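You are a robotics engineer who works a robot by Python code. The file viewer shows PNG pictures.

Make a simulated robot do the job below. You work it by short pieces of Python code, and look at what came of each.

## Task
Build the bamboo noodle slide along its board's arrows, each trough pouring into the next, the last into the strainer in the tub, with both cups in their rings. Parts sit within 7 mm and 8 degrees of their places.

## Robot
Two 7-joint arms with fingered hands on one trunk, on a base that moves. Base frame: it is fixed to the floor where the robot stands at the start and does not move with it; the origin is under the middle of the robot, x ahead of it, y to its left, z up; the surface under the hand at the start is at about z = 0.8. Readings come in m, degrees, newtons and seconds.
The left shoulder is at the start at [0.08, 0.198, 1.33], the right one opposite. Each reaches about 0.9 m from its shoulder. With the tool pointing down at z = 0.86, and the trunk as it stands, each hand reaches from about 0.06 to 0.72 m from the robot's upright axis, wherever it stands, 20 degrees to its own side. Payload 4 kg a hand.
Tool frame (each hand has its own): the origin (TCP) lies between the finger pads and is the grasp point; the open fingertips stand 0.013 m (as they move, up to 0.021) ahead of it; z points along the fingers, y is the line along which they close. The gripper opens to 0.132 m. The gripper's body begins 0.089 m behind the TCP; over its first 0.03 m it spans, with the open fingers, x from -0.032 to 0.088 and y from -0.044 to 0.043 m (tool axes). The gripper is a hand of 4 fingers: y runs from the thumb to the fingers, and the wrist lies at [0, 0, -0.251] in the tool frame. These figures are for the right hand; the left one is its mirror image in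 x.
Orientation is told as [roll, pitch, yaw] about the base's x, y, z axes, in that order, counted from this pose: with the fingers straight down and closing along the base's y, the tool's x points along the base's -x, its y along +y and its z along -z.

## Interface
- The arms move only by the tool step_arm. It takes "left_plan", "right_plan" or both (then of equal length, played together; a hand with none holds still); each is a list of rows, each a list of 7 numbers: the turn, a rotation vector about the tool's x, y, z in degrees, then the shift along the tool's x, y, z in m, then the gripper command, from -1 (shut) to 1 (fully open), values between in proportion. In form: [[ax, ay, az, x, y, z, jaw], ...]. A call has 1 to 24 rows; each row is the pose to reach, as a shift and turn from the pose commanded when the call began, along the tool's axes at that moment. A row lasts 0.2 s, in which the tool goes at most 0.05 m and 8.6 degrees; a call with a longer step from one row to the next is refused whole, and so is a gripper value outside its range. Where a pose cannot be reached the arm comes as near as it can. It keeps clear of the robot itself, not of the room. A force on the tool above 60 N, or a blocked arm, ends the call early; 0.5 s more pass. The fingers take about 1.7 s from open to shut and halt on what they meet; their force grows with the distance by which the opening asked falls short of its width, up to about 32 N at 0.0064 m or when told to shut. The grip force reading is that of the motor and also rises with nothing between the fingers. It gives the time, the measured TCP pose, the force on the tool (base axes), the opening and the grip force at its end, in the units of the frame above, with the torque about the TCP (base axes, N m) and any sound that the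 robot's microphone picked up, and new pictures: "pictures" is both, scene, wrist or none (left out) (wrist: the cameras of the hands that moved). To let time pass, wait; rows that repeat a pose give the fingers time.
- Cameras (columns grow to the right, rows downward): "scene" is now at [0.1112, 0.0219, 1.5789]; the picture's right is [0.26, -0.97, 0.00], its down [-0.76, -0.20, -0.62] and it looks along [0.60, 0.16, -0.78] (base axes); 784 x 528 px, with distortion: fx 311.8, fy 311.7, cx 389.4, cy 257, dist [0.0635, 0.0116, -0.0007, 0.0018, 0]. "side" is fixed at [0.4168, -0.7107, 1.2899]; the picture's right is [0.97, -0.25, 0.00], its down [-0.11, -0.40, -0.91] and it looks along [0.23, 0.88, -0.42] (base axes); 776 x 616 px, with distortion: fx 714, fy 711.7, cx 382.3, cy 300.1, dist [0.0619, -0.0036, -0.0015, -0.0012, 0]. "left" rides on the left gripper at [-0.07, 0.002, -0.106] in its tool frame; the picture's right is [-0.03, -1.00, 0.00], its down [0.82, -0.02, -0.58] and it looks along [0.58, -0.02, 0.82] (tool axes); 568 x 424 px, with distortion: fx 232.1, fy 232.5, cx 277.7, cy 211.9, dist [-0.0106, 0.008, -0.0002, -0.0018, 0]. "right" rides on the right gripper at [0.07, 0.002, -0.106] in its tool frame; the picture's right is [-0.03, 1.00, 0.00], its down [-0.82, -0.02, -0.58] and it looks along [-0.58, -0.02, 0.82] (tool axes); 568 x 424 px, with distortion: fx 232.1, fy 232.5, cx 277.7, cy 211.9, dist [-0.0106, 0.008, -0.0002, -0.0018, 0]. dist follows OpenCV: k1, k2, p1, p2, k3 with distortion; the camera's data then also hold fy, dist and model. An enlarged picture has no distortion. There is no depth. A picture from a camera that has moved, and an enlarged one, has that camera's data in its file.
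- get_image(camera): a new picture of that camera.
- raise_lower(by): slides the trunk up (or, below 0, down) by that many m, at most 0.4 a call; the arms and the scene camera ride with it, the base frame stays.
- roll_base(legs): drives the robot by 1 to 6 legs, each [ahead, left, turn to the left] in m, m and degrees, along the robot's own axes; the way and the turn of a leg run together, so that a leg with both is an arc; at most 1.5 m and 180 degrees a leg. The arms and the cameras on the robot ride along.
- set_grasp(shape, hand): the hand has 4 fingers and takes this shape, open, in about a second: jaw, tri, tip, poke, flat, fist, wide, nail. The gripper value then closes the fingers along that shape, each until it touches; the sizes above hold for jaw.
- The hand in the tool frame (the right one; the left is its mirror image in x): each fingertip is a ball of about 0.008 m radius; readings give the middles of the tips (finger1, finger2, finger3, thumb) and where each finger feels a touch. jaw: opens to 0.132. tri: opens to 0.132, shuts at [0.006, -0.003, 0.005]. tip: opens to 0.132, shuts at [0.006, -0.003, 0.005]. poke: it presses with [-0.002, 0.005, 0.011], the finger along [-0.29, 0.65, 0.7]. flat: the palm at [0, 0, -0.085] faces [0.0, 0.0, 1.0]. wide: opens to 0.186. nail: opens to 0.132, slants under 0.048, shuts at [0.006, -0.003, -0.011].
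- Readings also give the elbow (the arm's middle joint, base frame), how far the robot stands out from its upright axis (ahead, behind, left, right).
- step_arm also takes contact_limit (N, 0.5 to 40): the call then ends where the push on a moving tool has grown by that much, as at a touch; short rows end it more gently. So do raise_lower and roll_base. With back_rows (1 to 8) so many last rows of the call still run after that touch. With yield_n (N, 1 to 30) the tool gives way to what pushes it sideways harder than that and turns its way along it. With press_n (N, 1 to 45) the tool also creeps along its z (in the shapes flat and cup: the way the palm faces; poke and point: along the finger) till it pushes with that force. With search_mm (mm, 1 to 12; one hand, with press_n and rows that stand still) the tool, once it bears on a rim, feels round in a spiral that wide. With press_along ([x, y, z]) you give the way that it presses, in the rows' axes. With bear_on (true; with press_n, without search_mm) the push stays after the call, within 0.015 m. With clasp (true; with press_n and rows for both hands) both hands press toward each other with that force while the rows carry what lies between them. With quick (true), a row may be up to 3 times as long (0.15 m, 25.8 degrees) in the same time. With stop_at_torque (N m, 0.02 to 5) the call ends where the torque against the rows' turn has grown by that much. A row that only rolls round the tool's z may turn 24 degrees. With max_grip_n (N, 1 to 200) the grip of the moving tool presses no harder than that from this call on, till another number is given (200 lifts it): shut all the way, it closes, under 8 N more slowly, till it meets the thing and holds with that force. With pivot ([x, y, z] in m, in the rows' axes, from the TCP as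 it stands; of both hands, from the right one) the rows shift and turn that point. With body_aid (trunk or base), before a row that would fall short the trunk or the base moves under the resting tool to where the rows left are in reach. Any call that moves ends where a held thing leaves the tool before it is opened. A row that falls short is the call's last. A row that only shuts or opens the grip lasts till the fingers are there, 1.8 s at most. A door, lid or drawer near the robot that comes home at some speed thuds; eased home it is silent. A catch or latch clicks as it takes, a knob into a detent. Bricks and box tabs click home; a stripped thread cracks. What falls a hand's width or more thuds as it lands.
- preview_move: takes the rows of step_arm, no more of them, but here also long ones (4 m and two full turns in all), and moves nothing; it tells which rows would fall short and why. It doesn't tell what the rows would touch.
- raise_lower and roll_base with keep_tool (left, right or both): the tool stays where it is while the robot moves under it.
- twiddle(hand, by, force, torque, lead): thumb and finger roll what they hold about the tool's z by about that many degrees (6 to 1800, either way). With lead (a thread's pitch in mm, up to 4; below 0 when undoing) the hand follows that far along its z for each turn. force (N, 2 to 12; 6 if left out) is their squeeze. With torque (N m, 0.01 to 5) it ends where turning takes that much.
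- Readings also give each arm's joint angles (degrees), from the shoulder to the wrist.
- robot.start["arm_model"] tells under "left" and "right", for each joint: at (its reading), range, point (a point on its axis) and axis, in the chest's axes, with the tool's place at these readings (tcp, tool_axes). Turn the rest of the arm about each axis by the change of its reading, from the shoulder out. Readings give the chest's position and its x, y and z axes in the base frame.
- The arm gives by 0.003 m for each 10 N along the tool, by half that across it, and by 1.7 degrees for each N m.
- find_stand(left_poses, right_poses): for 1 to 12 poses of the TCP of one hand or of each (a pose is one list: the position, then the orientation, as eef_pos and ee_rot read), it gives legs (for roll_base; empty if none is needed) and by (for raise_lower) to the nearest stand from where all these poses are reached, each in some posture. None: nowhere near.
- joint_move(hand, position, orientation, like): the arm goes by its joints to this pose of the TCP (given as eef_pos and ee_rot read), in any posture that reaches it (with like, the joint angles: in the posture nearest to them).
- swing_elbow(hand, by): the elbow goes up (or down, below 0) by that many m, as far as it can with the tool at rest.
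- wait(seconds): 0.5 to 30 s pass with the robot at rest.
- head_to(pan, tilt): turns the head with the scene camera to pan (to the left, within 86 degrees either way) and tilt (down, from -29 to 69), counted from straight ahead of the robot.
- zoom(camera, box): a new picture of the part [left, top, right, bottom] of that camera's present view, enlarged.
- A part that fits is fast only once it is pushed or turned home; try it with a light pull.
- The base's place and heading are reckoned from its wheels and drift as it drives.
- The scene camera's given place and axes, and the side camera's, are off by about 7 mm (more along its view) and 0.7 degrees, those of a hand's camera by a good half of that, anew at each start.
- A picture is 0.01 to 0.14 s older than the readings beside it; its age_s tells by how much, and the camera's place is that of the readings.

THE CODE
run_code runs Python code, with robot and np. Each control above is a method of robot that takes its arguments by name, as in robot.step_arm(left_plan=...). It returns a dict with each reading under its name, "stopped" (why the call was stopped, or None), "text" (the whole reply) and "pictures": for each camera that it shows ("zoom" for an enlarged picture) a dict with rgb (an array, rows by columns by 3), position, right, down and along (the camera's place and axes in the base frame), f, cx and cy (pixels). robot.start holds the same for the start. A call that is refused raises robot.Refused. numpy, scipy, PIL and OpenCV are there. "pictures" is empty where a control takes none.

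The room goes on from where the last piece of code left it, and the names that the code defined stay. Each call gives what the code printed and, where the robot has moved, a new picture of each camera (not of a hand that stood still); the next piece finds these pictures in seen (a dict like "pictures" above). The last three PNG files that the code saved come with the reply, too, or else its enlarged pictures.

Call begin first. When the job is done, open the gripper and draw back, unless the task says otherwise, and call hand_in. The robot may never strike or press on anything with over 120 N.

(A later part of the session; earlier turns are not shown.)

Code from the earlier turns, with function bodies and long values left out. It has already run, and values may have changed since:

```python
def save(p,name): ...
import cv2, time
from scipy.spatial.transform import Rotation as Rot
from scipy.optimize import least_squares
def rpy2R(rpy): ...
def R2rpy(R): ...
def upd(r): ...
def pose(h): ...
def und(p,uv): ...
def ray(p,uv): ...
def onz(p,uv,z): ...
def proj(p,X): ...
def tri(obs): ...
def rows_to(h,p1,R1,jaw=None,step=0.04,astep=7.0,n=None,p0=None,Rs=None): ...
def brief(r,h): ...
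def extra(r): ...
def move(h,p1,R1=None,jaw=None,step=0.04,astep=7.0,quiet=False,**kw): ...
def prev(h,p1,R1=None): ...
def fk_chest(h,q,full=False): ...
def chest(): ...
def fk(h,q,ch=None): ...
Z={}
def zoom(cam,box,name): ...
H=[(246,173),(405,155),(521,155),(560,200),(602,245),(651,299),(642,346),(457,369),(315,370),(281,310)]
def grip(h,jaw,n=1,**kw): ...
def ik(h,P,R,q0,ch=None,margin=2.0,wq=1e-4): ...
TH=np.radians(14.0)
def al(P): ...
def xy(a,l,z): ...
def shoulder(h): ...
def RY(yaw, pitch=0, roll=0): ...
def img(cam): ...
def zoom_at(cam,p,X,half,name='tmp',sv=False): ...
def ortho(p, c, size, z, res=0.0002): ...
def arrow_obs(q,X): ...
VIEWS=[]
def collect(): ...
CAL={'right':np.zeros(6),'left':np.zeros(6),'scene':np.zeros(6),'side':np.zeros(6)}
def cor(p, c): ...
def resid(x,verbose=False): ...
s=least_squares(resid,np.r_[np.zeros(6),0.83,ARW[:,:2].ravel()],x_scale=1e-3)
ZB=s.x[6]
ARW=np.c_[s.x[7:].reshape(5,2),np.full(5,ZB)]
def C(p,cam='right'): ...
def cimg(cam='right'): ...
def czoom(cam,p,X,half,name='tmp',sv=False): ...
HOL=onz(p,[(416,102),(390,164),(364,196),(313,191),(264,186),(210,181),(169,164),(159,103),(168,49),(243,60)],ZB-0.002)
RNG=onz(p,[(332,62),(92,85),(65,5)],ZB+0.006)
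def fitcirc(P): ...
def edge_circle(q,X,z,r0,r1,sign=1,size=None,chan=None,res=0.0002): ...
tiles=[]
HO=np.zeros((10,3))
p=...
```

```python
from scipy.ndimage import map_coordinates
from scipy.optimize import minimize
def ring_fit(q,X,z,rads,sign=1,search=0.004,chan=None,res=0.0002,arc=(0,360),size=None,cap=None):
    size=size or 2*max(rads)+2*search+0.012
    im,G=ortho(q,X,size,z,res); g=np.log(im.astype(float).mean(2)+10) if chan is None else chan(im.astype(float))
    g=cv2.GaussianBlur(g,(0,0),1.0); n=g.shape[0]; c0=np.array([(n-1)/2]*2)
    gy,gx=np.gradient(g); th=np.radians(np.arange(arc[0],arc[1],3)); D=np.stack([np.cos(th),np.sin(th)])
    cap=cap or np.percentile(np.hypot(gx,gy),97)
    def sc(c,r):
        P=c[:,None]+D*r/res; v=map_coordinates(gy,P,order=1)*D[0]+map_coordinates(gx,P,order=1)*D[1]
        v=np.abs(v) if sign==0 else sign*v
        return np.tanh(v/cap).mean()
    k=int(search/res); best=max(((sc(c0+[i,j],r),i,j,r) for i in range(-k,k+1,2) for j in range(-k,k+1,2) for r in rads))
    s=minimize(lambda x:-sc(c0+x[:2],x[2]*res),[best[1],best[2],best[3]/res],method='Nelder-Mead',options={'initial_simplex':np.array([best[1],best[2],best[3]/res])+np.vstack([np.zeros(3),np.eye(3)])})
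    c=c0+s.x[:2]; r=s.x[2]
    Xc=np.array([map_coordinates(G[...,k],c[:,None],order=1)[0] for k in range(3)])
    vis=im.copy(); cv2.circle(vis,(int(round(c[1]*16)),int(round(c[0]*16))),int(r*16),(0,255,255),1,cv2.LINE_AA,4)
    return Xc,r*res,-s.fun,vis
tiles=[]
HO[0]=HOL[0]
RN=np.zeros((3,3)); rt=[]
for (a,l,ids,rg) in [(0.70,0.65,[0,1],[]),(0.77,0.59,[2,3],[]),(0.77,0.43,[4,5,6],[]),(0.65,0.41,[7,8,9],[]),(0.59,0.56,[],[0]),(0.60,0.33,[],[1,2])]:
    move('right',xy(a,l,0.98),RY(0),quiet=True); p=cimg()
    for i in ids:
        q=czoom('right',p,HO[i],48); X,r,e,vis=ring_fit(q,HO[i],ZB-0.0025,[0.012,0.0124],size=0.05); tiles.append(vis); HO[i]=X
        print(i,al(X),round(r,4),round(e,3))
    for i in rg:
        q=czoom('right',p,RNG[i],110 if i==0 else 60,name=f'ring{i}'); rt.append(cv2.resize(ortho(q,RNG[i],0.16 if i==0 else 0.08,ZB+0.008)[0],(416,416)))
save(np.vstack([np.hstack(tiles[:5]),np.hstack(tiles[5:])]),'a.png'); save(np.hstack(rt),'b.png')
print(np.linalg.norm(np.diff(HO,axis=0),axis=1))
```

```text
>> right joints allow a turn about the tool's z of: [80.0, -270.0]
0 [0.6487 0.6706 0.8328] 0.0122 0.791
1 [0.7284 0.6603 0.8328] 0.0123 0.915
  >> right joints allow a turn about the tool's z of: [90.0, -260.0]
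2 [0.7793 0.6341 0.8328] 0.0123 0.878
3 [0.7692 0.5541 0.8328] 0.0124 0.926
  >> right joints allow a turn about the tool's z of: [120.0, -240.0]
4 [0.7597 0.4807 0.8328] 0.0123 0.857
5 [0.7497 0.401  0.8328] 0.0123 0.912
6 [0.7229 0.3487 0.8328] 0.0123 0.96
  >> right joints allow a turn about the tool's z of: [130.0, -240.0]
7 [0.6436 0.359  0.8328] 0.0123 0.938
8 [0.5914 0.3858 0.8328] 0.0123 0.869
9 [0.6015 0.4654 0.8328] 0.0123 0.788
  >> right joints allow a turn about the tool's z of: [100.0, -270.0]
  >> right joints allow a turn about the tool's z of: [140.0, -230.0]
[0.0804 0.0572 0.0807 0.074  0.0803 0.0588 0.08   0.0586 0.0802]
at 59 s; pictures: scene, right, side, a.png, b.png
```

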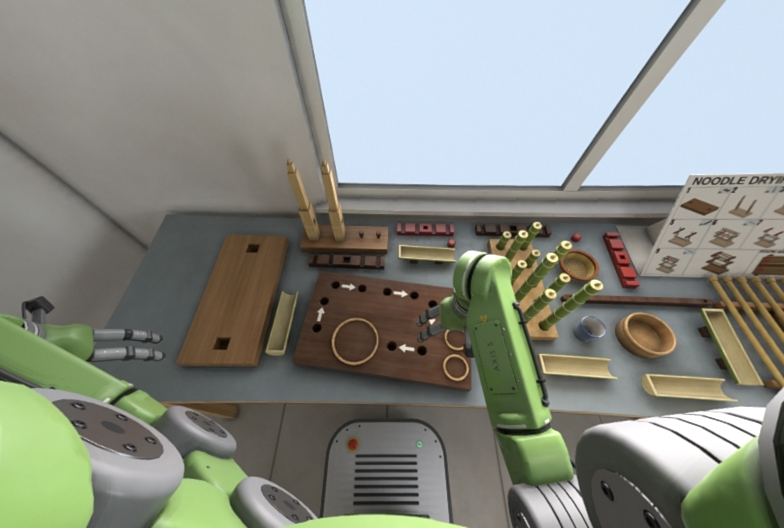

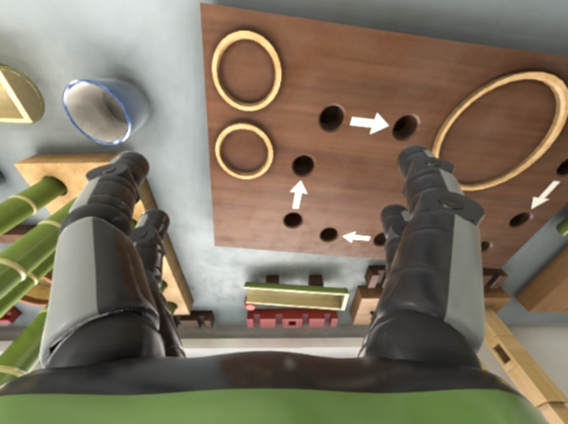

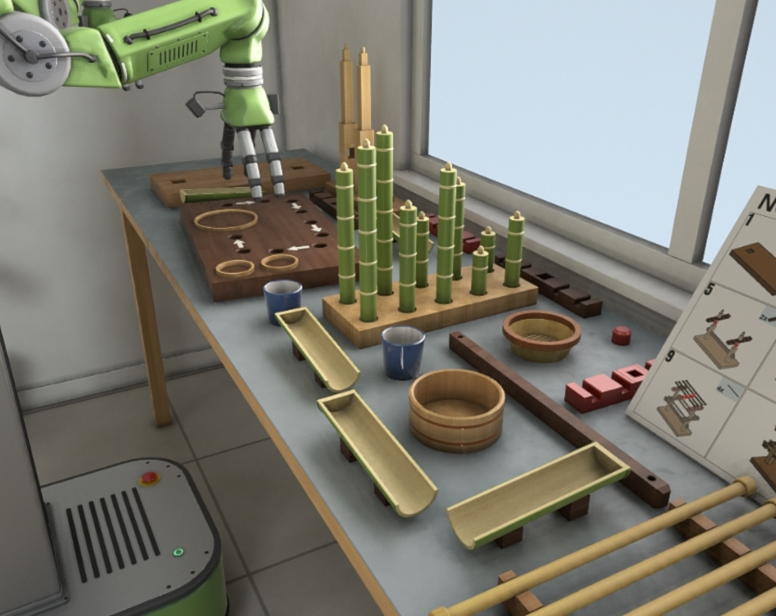

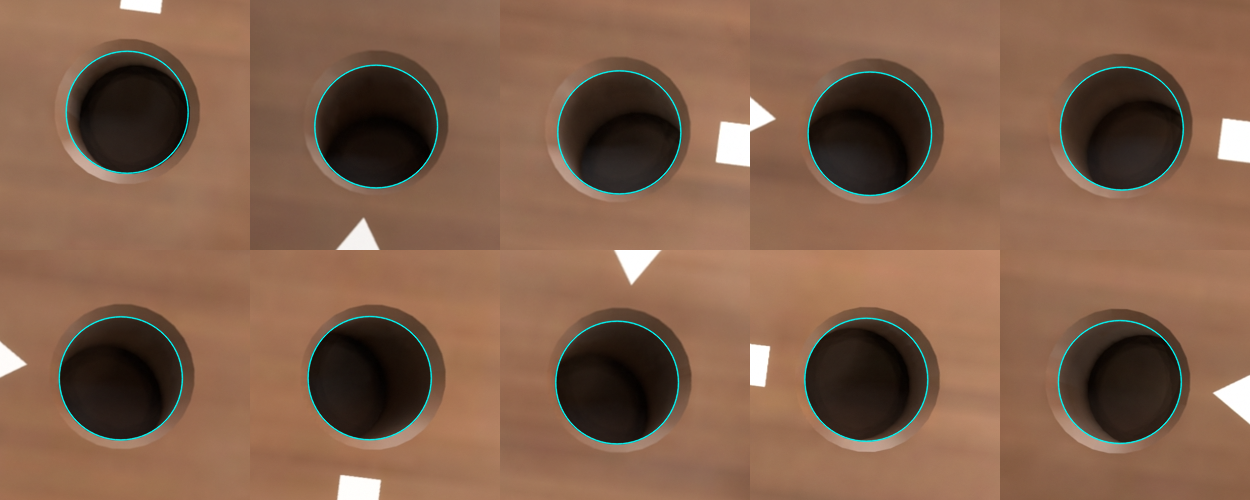

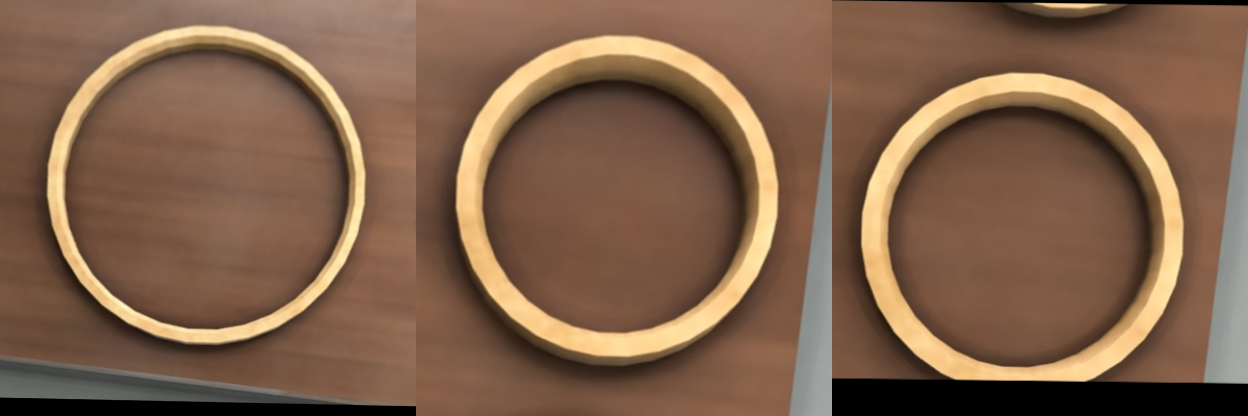

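```python
def extra(r):
    known=('t:','left_','right_','trunk travel','robot x','stands out','chest ','head pan','right joints allow','left joints allow')
    ls=[l for l in r['text'].split('\n') if l.strip() and not l.startswith(known)]
    if ls: print('  >>',' | '.join(ls))
ra=al(RNG); RN=np.array([xy(ra[0,0]+0.0088,ra[0,1]+0.0004,ZB),xy(ra[1,0]+0.0022,ra[1,1]+0.0012,ZB),xy(ra[2,0]-0.005,ra[2,1]+0.0033,ZB)]); print(al(RN))
sd_board0=zoom('side',[190,185,340,304],'sdb')
sd_rack0=zoom('side',[300,115,560,321],'sdr')
move('right',xy(0.76,0.38,1.04),RY(0))
move('right',xy(0.82,0.33,1.145),RY(-45))
move('right',xy(0.80,0.19,1.145),RY(-90))
v1=cimg(); save(zoom('right',[100,0,460,270],'v1'),'v1.png')
move('right',xy(0.77,0.085,1.145),RY(0))
v2=cimg(); save(zoom('right',[100,0,460,270],'v2'),'v2.png')
```

```text
[[0.6126 0.5628 0.8353]
 [0.6245 0.2939 0.8353]
 [0.5503 0.3034 0.8353]]
right: pos [0.6454, 0.5525, 1.0445] rot [0.3, -0.1, 13.7] F [-0.9, 0.0, 0.2] T [-0.01, 0.02, -0.01] w 0.1317 g 0.1
right: pos [0.7167, 0.5185, 1.1418] rot [-0.2, 0.2, -31.1] F [-0.3, 0.2, -0.2] T [0.0, -0.03, 0.01] w 0.1317 g 0.1
right: pos [0.7304, 0.3774, 1.1475] rot [0.3, 0.0, -75.8] F [-1.0, -0.9, -0.7] T [-0.01, 0.0, 0.01] w 0.1317 g 0.0
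right: pos [0.7267, 0.2699, 1.1441] rot [0.1, -0.1, 13.9] F [-0.5, -0.7, -0.3] T [-0.02, 0.0, -0.03] w 0.1317 g 0.1
at 68 s; pictures: scene, right, side, sdr.png, v1.png, v2.png
```

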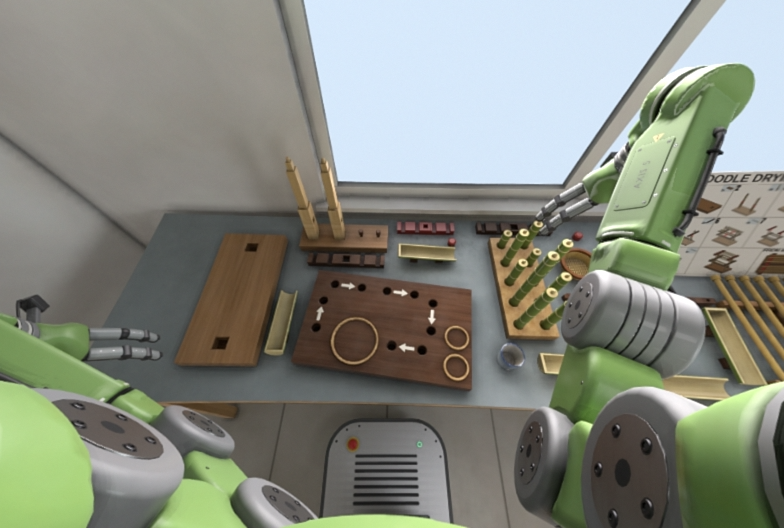

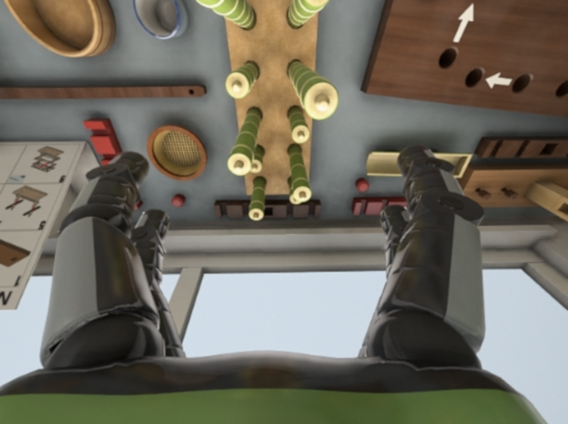

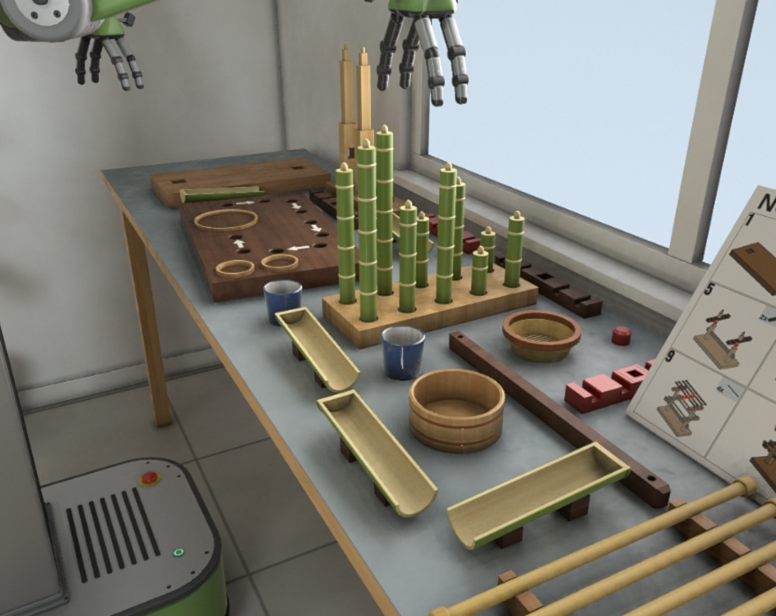

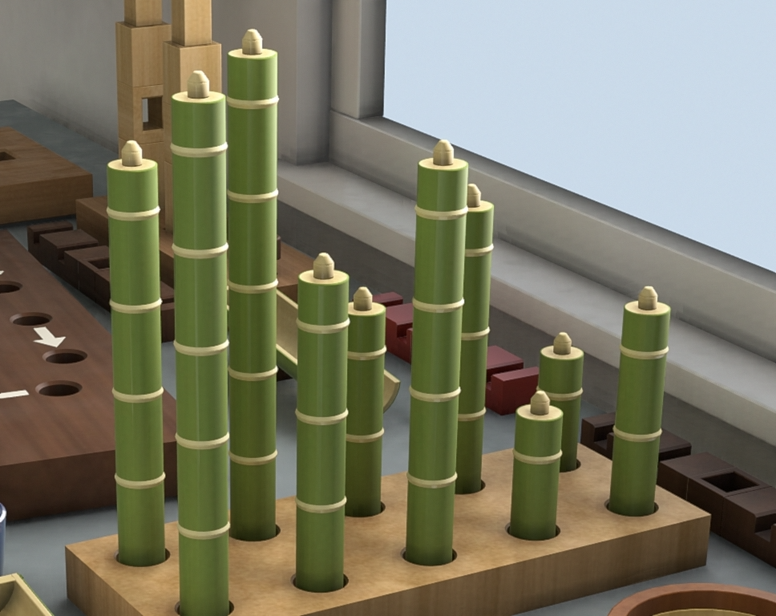

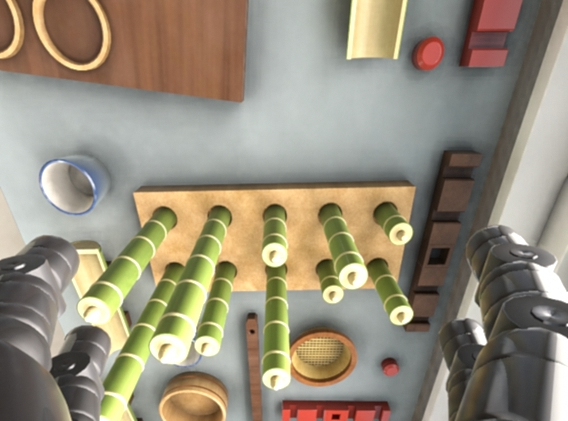

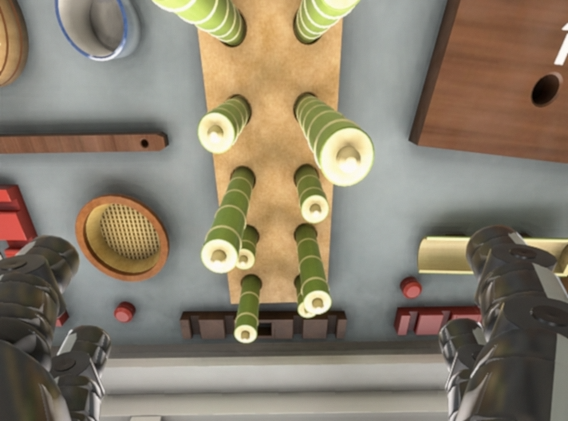

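```python
o1={'L1':(95,309),'L2':(169,348),'R2':(207,345),'L3':(274,254),'R3':(276,378),'L4':(352,274),'R4':(333,293),'L5':(400,233),'R5':(401,314)}
o2={'L2':(347,156),'R2':(217,132),'L3':(315,208),'R3':(219,255),'L4':(317,301),'R5':(246,333)}
os_={'L1':(132,164),'R1':(198,96),'L2':(252,53),'R2':(323,276),'L3':(362,308),'R3':(443,163),'L4':(473,205),'R4':(539,412),'L5':(561,352),'R5':(647,307)}
q1=C(Z['v1']);q2=C(Z['v2']); PT={}
for k in o2:
    PT[k],e=tri([(q1,o1[k]),(q2,o2[k])]); print(k,al(PT[k]),e)
SIDEOBS=[(Z['sdr'],os_[k],PT[k]) for k in o2]+[(Z['sd_board'],H[i],np.r_[HO[i,:2],ZB]) for i in range(10)]
def calib(obs,c0=np.zeros(6)):
    def f(c):
        return np.r_[np.concatenate([np.cross(X-ray(cor(q,c),uv)[0],ray(cor(q,c),uv)[1][0])*1000 for q,uv,X in obs]),c[:3]/np.radians(2)*0.3,c[3:]/0.02*0.3]
    s=least_squares(f,c0,x_scale=1e-3); print('res mm',np.round(np.linalg.norm(f(s.x)[:-6].reshape(-1,3),axis=1),1),np.degrees(s.x[:3]),s.x[3:]); return s.x
CAL['side']=calib(SIDEOBS)
qs=C(Z['sdr'],'side')
for k in os_:
    ob=[(qs,os_[k])]+([(q1,o1[k])] if k in o1 else [])+([(q2,o2[k])] if k in o2 else [])
    if len(ob)>1: PT[k],e=tri(ob); print(k,al(PT[k]),e)
PT['R1']=onz(qs,os_['R1'],PT['L2'][2]); print(al(PT['R1']), al(PT['L1']+PT['R2']-PT['L2']))
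```

```text
L2 [0.7322 0.1198 1.0779] [0.001 0.001]
R2 [0.7322 0.0496 0.9838] [0.0009 0.0009]
L3 [0.7966 0.1203 0.9372] [0.0008 0.0008]
R3 [0.7977 0.0496 1.0303] [0.0007 0.0007]
L4 [0.8623 0.121  0.9823] [0.0003 0.0003]
R5 [0.9285 0.0512 0.9361] [0.0007 0.0007]
res mm [2.2 0.4 1.2 0.7 2.1 1.4 0.7 0.6 1.2 0.4 0.4 1.  1.5 0.7 0.7 0.2] [ 0.2208 -0.5354  0.2244] [0.008  0.0022 0.0152]
L1 [0.6676 0.119  1.0305] [0.0002 0.0002]
L2 [0.7323 0.1194 1.0765] [0.0008 0.001  0.0014]
R2 [0.7322 0.0498 0.9841] [0.0001 0.0009 0.001 ]
L3 [0.7966 0.1204 0.9381] [0.0004 0.0006 0.001 ]
R3 [0.7977 0.0496 1.0299] [0.0003 0.0008 0.0005]
L4 [0.8626 0.1208 0.983 ] [0.0013 0.0004 0.001 ]
R4 [0.863  0.0518 0.8914] [0.0005 0.0005]
L5 [0.9273 0.1219 0.8916] [0.0002 0.0002]
R5 [0.9279 0.0517 0.9371] [0.0002 0.0009 0.0007]
[0.6668 0.0468 1.0765] [0.6676 0.0494 0.9381]
at 68 s; pictures: none, as the robot has not moved
```

```python
zoom('side',[260,295,400,406],'sA'); zoom('side',[305,385,485,528],'sB'); zoom('side',[440,425,640,584],'sC')
```

```text
at 68 s; pictures: sA.png, sB.png, sC.png
```

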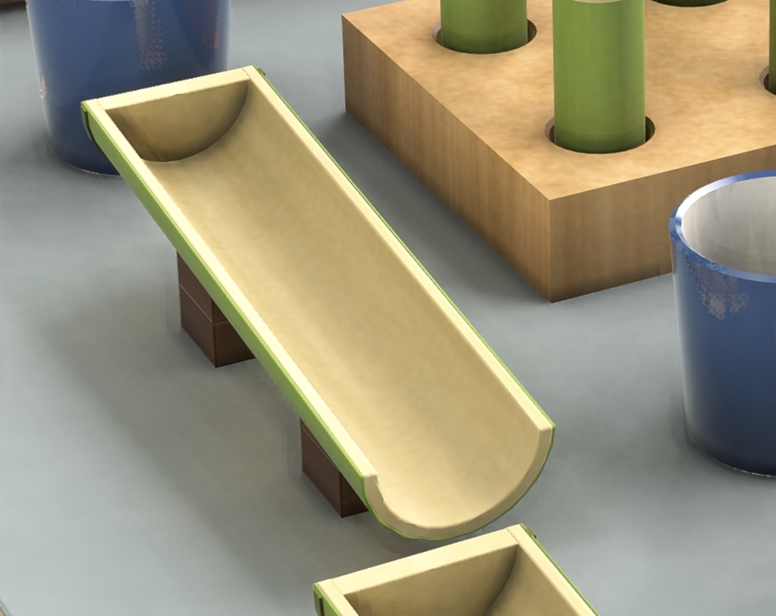

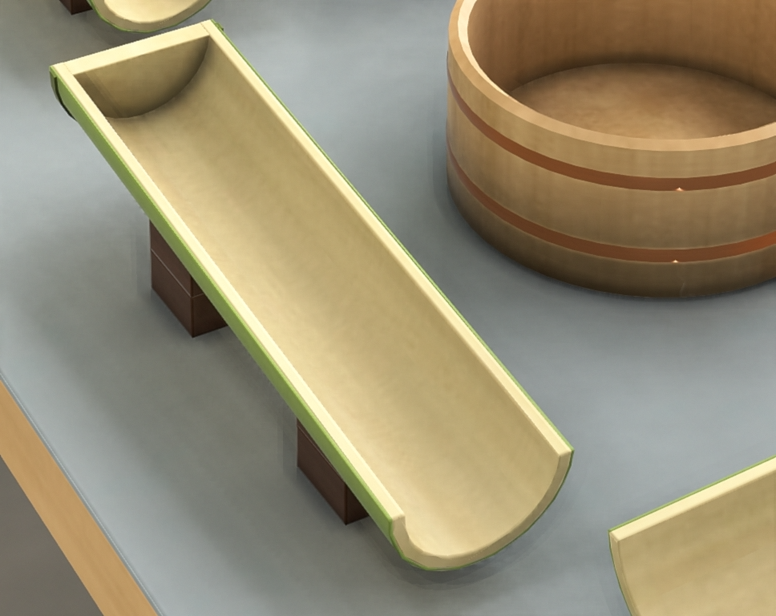

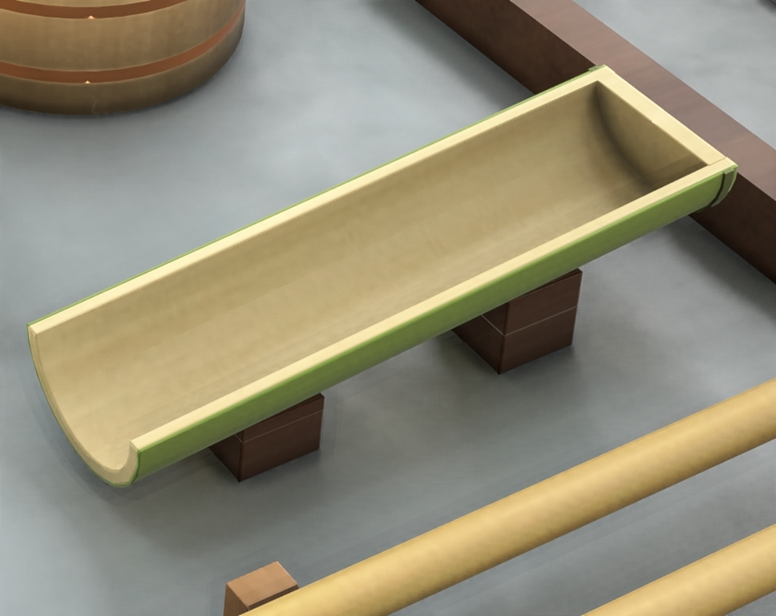

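```python
move('right',xy(0.72,-0.10,1.14),RY(0))
move('right',xy(0.56,-0.15,1.10),RY(0))
w1=cimg(); zoom('right',[60,0,510,336],'w1')
zoom('side',[380,295,600,470],'sT')
```

```text
right: pos [0.7222, 0.0746, 1.1409] rot [0.4, 0.2, 13.9] F [-0.2, -1.2, 0.3] T [-0.02, -0.01, -0.01] w 0.1317 g 0.0
right: pos [0.5816, -0.0082, 1.1005] rot [-0.4, -0.1, 13.8] F [0.9, 1.3, -0.8] T [-0.01, 0.0, 0.0] w 0.1317 g 0.0
at 72 s; pictures: scene, right, side, w1.png, sT.png
```

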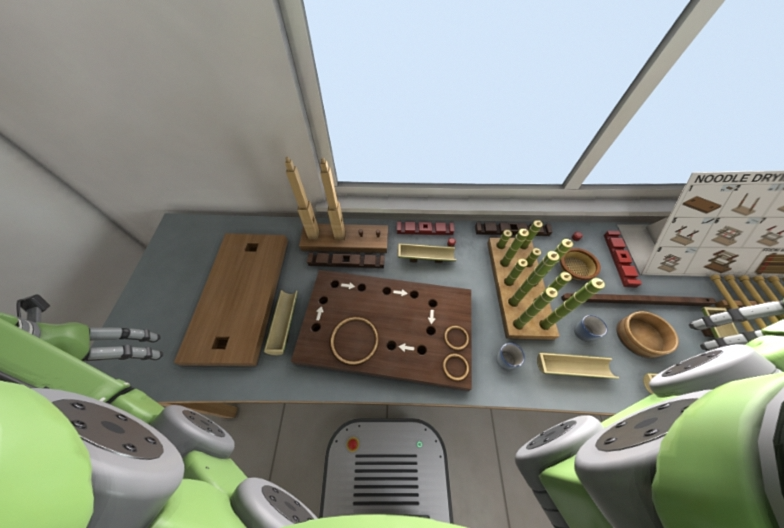

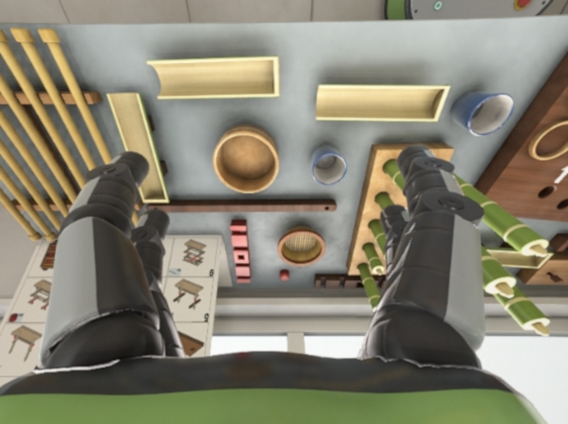

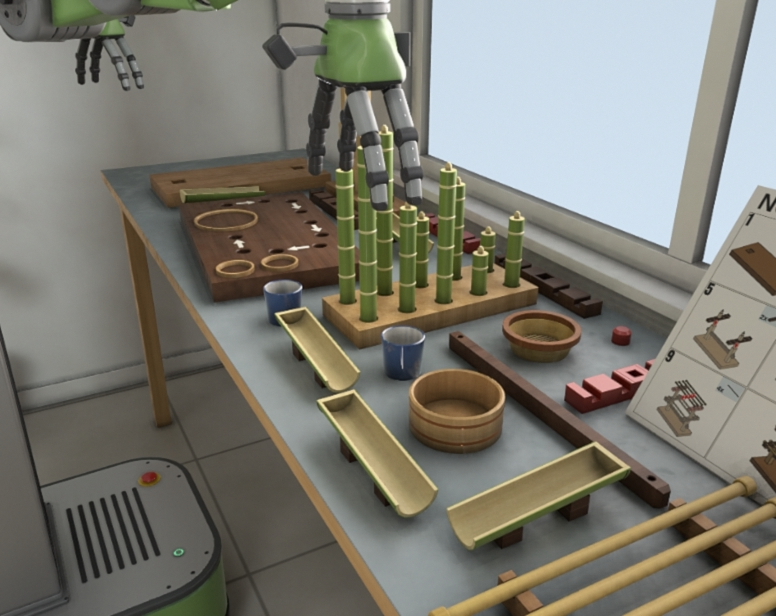

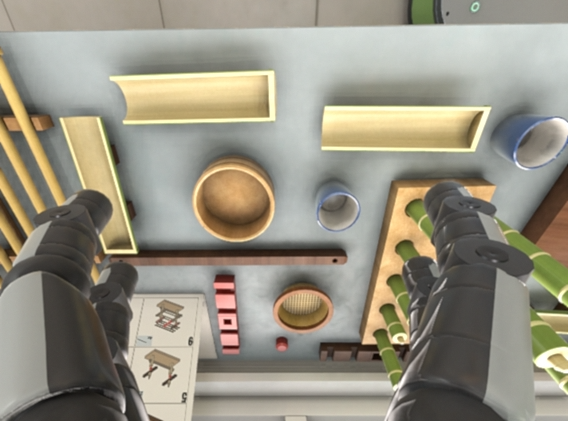

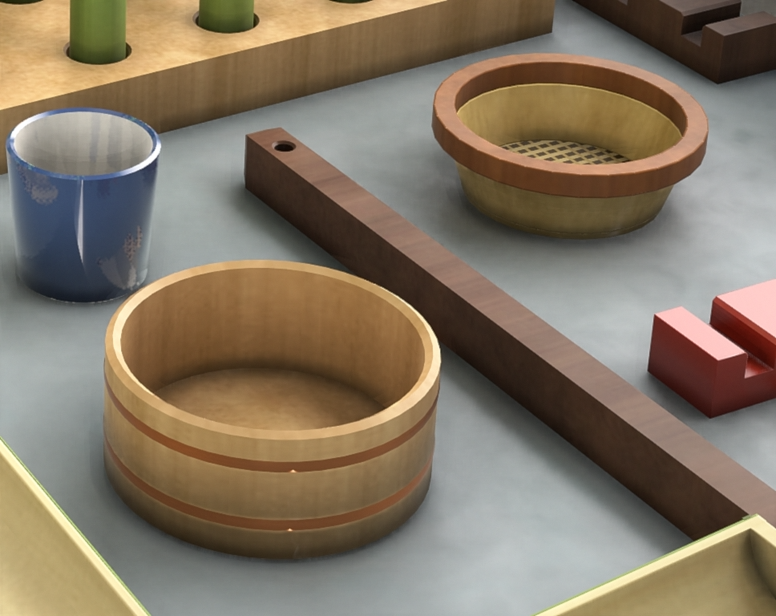

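```python
qw=C(Z['w1'])
cw={'A':[(490,106),(476,151),(324,106),(322,149)],'B':[(274,70),(275,121),(110,76),(124,124)],'C':[(137,252),(106,254),(101,117),(60,117)]}
cs={'A':[(82,104),(261,66),(364,478),(555,428)],'B':[(50,68),(215,20),(389,520),(574,450)],'C':[(603,65),(738,168),(28,326),(139,450)]}
TC={}
for k in 'ABC':
    q=C(Z['s'+k],'side'); P=[]
    for i in range(4):
        X,e=tri([(qw,cw[k][i]),(q,cs[k][i])]); P.append(X); print(k,i,al(X),e[0].round(4))
    P=np.array(P); TC[k]=P; d=P[2:].mean(0)-P[:2].mean(0)
    print('  len',np.linalg.norm(d).round(4),'slope',np.degrees(np.arcsin(-d[2]/np.linalg.norm(d))).round(1),'w',np.linalg.norm(P[0]-P[1]).round(4),np.linalg.norm(P[2]-P[3]).round(4),'ctr',al(P.mean(0)),'dir',np.degrees(np.arctan2(d[1],d[0])).round(1)-14)
q=C(Z['sC'],'side'); P=TC['C']; d=P[2:].mean(0)-P[:2].mean(0); d[2]=0; d/=np.linalg.norm(d); n=np.cross([0,0,1],d)
for z in (0.795,0.797,0.80):
    F=onz(q,[(572,346),(502,374),(319,447),(240,481)],z)-P.mean(0); print(z,(F@d).round(4),(F@n).round(4))
qt=C(Z['sT'],'side')
print('tub',*map(lambda t:al(t) if len(t)==3 else t,tri([(qt,(272,346)),(qw,(234,200))])))
print('str',*map(lambda t:al(t) if len(t)==3 else t,tri([(qt,(570,114)),(qw,(303,310))])))
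print('cup',*map(lambda t:al(t) if len(t)==3 else t,tri([(qt,(83,144)),(qw,(338,212))])))
```

```text
A 0 [0.5382 0.0893 0.8481] 0.0012
A 1 [0.5873 0.0931 0.8458] 0.0027
A 2 [ 0.5365 -0.0889  0.8318] 0.0007
A 3 [ 0.5841 -0.0872  0.83  ] 0.0009
  len 0.18 slope 5.1 w 0.0493 0.0476 ctr [0.5615 0.0016 0.8389] dir -90.8
B 0 [ 0.5009 -0.1453  0.8466] 0.0006
B 1 [ 0.5488 -0.145   0.8465] 0.0007
B 2 [ 0.5027 -0.3242  0.8314] 0.0002
B 3 [ 0.5502 -0.3238  0.8314] 0.0004
  len 0.1795 slope 4.8 w 0.0479 0.0476 ctr [ 0.5257 -0.2346  0.839 ] dir -89.5
C 0 [ 0.7202 -0.352   0.8462] 0.0005
C 1 [ 0.722  -0.3991  0.8453] 0.002
C 2 [ 0.5428 -0.3492  0.8305] 0.0
C 3 [ 0.5417 -0.3967  0.8316] 0.0001
  len 0.1795 slope 4.7 w 0.0472 0.0475 ctr [ 0.6317 -0.3743  0.8384] dir -180.8
0.795 [-0.0517 -0.0291  0.0271  0.0507] [0.0129 0.0125 0.0115 0.0118]
0.797 [-0.0499 -0.0274  0.0285  0.052 ] [0.0145 0.0142 0.0132 0.0135]
0.8 [-0.0472 -0.0249  0.0307  0.0541] [0.017  0.0166 0.0157 0.0159]
tub [ 0.6475 -0.2024  0.8414] [0.0037 0.0037]
str [ 0.8609 -0.0996  0.8293] [0.0017 0.0017]
cup [ 0.6594 -0.0627  0.8509] [0.0006 0.0006]
at 72 s; pictures: none, as the robot has not moved
```

```python
def jw(w): return float(np.clip(2*w/0.132-1,-1,1))
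def err(h,P,R):
    p,Rm=pose(h); return np.array(P)-p, Rot.from_matrix(R@Rm.T).as_rotvec(degrees=True)
def goto(h,P,R,tol=0.0007,atol=0.35,it=3,**kw):
    r=move(h,P,R,quiet=True,**kw)
    for k in range(it):
        if r.get('stopped'): break
        e,a=err(h,P,R)
        if np.linalg.norm(e)<tol and np.linalg.norm(a)<atol: break
        if np.linalg.norm(e)>0.015: print('FAR',e); break
        r=move(h,P,R,quiet=True)
    e,a=err(h,P,R); print('at',al(pose(h)[0]),'err mm',(e*1000).round(1),'deg',a.round(2),'F',r[h+'_ft_force'],'w',r[h+'_width'])
    return r
PT['R1']=xy(0.6672,0.0488,1.077)
move('right',xy(0.72,-0.10,1.14),RY(0),jaw=jw(0.06))
move('right',xy(0.79,0.1195,1.14),RY(0))
P=PT['L2'].copy(); P[2]=1.105
goto('right',P,RY(0))
p=cimg(); q=czoom('right',p,PT['L2'],70,'a',True)
print(al(onz(q,proj(q,PT['L2']),PT['L2'][2])),proj(q,PT['L2']))
zoom('side',[310,40,470,167],'b')
```

```text
right: pos [0.7211, 0.078, 1.14] rot [0.1, 0.0, 14.4] F [0.3, -0.8, 0.3] T [0.04, 0.0, -0.01] w 0.0641 g 0.1
right: pos [0.7388, 0.3076, 1.1376] rot [-0.3, 0.0, 13.8] F [-0.3, 0.2, 0.5] T [-0.01, 0.04, 0.01] w 0.0597 g 0.0
at [0.7335 0.1188 1.1058] err mm [-1.4  0.3 -0.8] deg [ 0.19  0.05 -0.1 ] F [-0.2, 0.7, -0.4] w 0.0597
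[0.7323 0.1194 1.0765] [[284.3241 210.9421]]
at 78 s; pictures: scene, right, side, a.png, b.png
```

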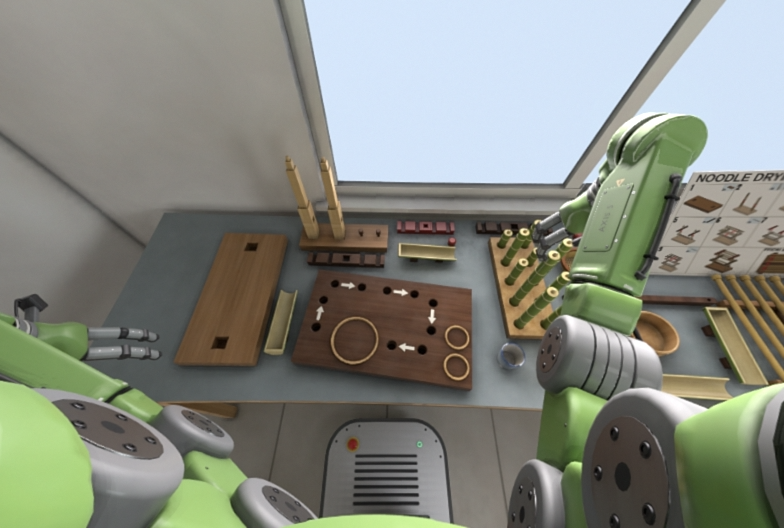

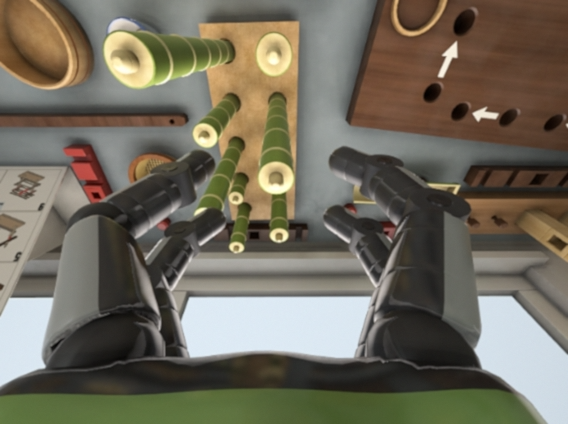

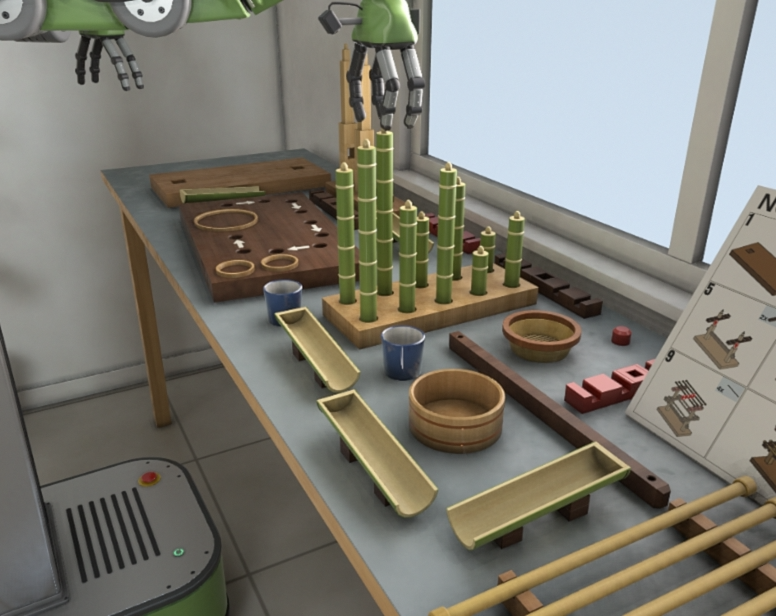

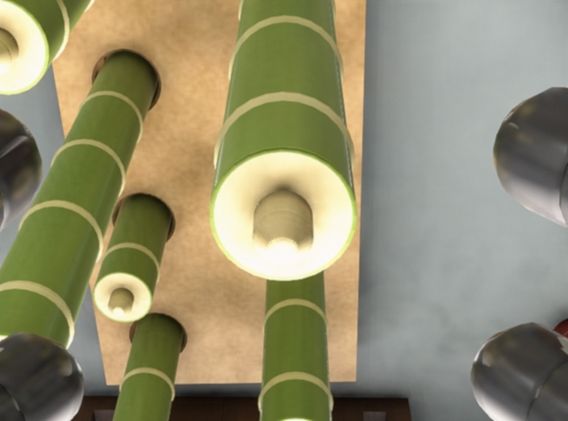

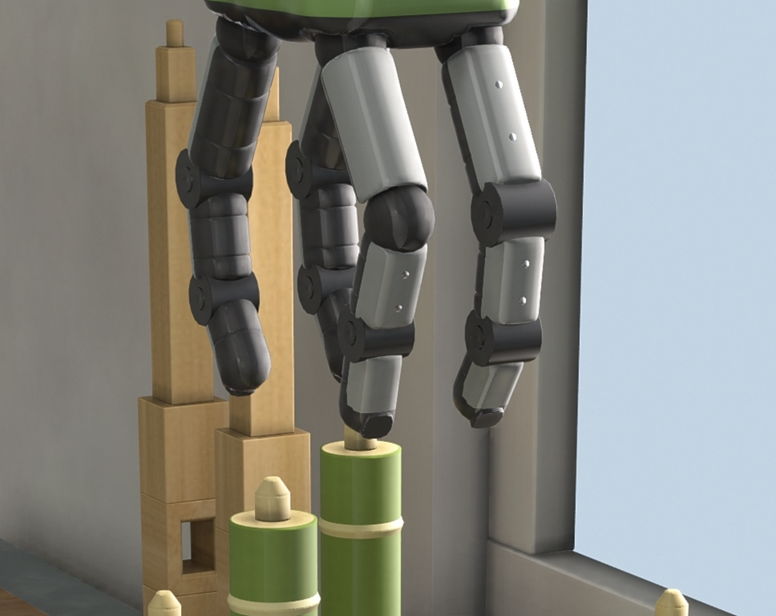

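```python
P=PT['L2'].copy(); P[2]=1.0765-0.030
r=move('right',P,RY(0),jaw=jw(0.045),step=0.015)
print(err('right',P,RY(0)))
for k in range(3):
    r=move('right',P,RY(0),quiet=True); print(err('right',P,RY(0)),r['t'])
r=grip('right',-1,max_grip_n=15)
print([l for l in r['text'].split('\n') if l.startswith('right')])
zoom('side',[310,60,470,187],'b'); zoom('right',[160,60,400,260],'a')
```

```text
right: pos [0.6815, 0.2915, 1.0458] rot [-0.1, 0.1, 14.1] F [0.3, -0.3, -0.5] T [-0.02, 0.05, 0.0] w 0.0443 g 0.0
(array([0.0001, 0.0015, 0.0007]), array([ 0.1213, -0.0727, -0.1001]))
(array([ 0.001 ,  0.0003, -0.0015]), array([-0.291 , -0.0728, -0.1   ])) 79.7
(array([-0.0015, -0.0006,  0.0017]), array([ 0.121 , -0.0733,  0.3999])) 80.2
(array([-0.0001, -0.0001, -0.0019]), array([0.0973, 0.4365, 0.0007])) 80.9
right: pos [0.6817, 0.293, 1.0481] rot [-0.4, -0.3, 14.1] F [0.3, 0.3, 0.0] T [0.0, -0.06, -0.01] w 0.0 g 15.0
  tips [[0.0182, 0.0072, 0.0047], [-0.0186, 0.0063, 0.0052], [-0.0174, -0.0058, 0.0056], [0.0181, -0.0056, 0.0044]]
['right_eef_pos: [0.6817, 0.293, 1.0481]', 'right_ee_rot: [-0.4, -0.3, 14.1]', 'right_ft_force: [0.3, 0.3, 0.0]', 'right_mean force: [-0.08, -0.11, 0.13]', 'right_ft_torque: [0.0, -0.06, -0.01]', 'right_width: 0.0', 'right_grip_force: 15.0', 'right_shape: jaw', 'right_fingertips: [[0.0182, 0.0072, 0.0047], [-0.0186, 0.0063, 0.0052], [-0.0174, -0.0058, 0.0056], [0.0181, -0.0056, 0.0044]]', 'right_joint angles: [23.0, -14.2, 79.0, 47.5, 121.4, 145.9, 9.0]', 'right_elbow: [0.3829, 0.3352, 1.218]', "right joints allow a turn about the tool's z of: [170.0, -190.0]"]
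at 83 s; pictures: scene, right, side, b.png, a.png
```

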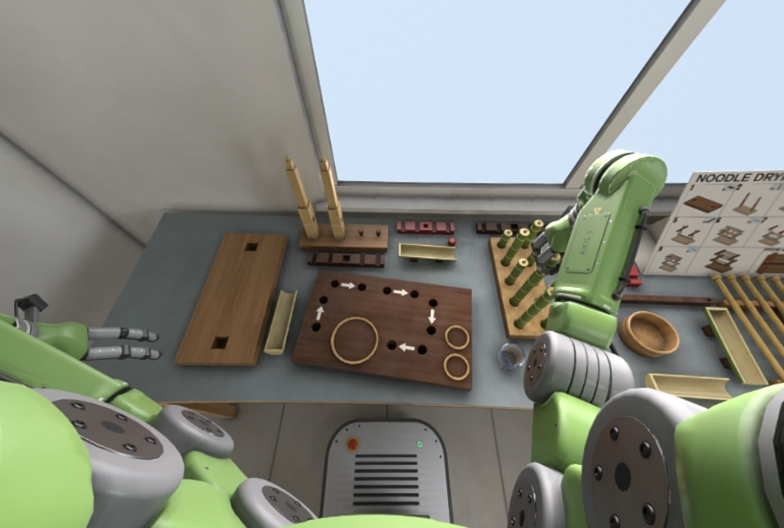

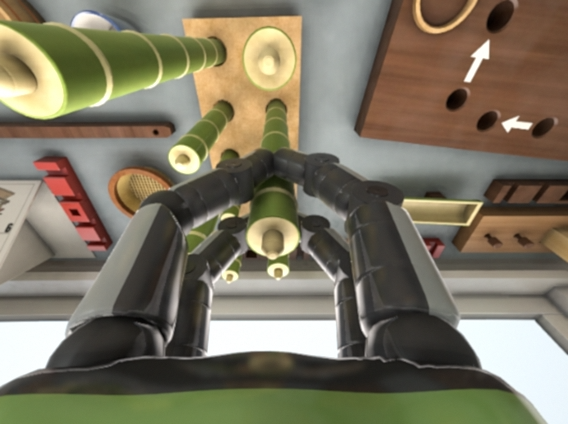

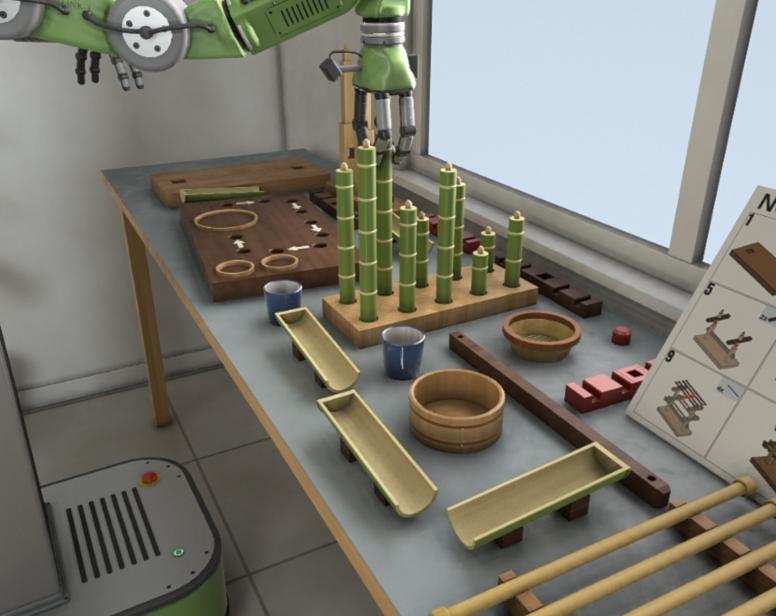

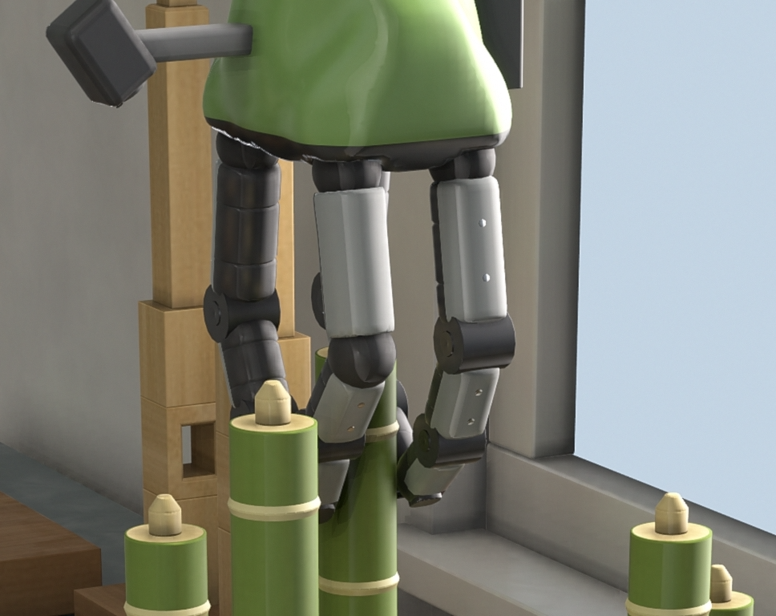

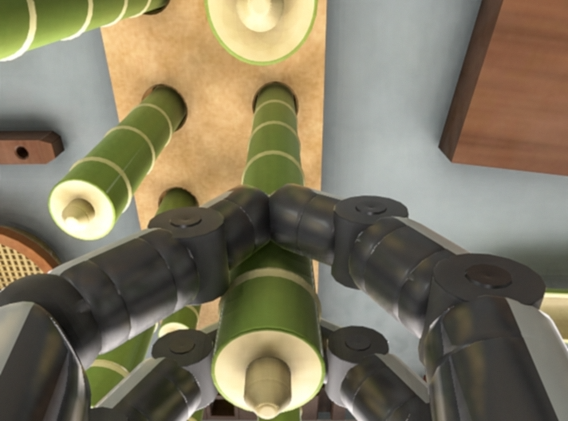

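```python
print(r['text'])
zoom('side',[330,110,440,197],'a0')
p0,R_=pose('right')
r=move('right',p0+[0,0,0.012],R_,step=0.004)
r=upd(robot.wait(seconds=0.6)); print([l for l in r['text'].split('\n') if l.startswith('right')])
zoom('side',[330,110,440,197],'a1')
zoom('right',[160,60,400,260],'a2')
```

```text
t: 83.0
left_eef_pos: [0.2504, 1.0656, 1.0611]
left_ee_rot: [0.1, 0.2, 42.9]
left_ft_force: [-0.4, -1.0, 0.6]
left_mean force: [-0.06, 0.0, 0.01]
left_ft_torque: [-0.01, 0.01, -0.02]
left_width: 0.1317
left_grip_force: 0.0
left_shape: jaw
left_fingertips: [[-0.0182, 0.074, 0.0056], [0.0181, 0.0737, 0.0048], [0.0181, -0.0743, 0.0051], [-0.0179, -0.0744, 0.005]]
left_joint angles: [60.0, -38.1, 90.5, 63.2, 66.7, -155.9, 124.9]
left_elbow: [0.175, 0.784, 1.2137]
right_eef_pos: [0.6817, 0.293, 1.0481]
right_ee_rot: [-0.4, -0.3, 14.1]
right_ft_force: [0.3, 0.3, 0.0]
right_mean force: [-0.08, -0.11, 0.13]
right_ft_torque: [0.0, -0.06, -0.01]
right_width: 0.0
right_grip_force: 15.0
right_shape: jaw
right_fingertips: [[0.0182, 0.0072, 0.0047], [-0.0186, 0.0063, 0.0052], [-0.0174, -0.0058, 0.0056], [0.0181, -0.0056, 0.0044]]
right_joint angles: [23.0, -14.2, 79.0, 47.5, 121.4, 145.9, 9.0]
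right_elbow: [0.3829, 0.3352, 1.218]
right joints allow a turn about the tool's z of: [170.0, -190.0]
trunk travel left (down, up): [-0.832, 0.008]
robot x, y, heading: [0.1354, 0.5263, 14.4]
stands out: [0.521, 0.275, 0.58, 0.416]
chest position: [0.1341, 0.5253, 1.4194]
chest axes: [[0.9672, 0.2541, -0.0014], [-0.2541, 0.9672, -0.0001], [0.0013, 0.0005, 1.0]]
head pan, tilt: [0.0, 58.0]
right: pos [0.6823, 0.2932, 1.0593] rot [-0.3, -0.3, 14.1] F [0.7, 0.2, -1.0] T [0.01, 0.02, -0.01] w 0.0 g 15.0
['right_eef_pos: [0.6823, 0.293, 1.0593]', 'right_ee_rot: [-0.3, -0.3, 14.1]', 'right_ft_force: [0.0, -0.1, -1.1]', 'right_mean force: [-0.44, -0.1, -0.68]', 'right_ft_torque: [-0.02, 0.0, 0.02]', 'right_width: 0.0', 'right_grip_force: 14.8', 'right_shape: jaw', 'right_fingertips: [[0.0186, 0.0063, 0.0047], [-0.0187, 0.0046, 0.0047], [-0.0179, -0.0049, 0.0052], [0.0183, -0.0038, 0.005]]', 'right_joint angles: [23.0, -14.2, 81.4, 46.0, 119.8, 147.9, 7.5]', 'right_elbow: [0.3835, 0.3354, 1.223]']
at 85 s; pictures: scene, right, side, a0.png, a1.png, a2.png
```

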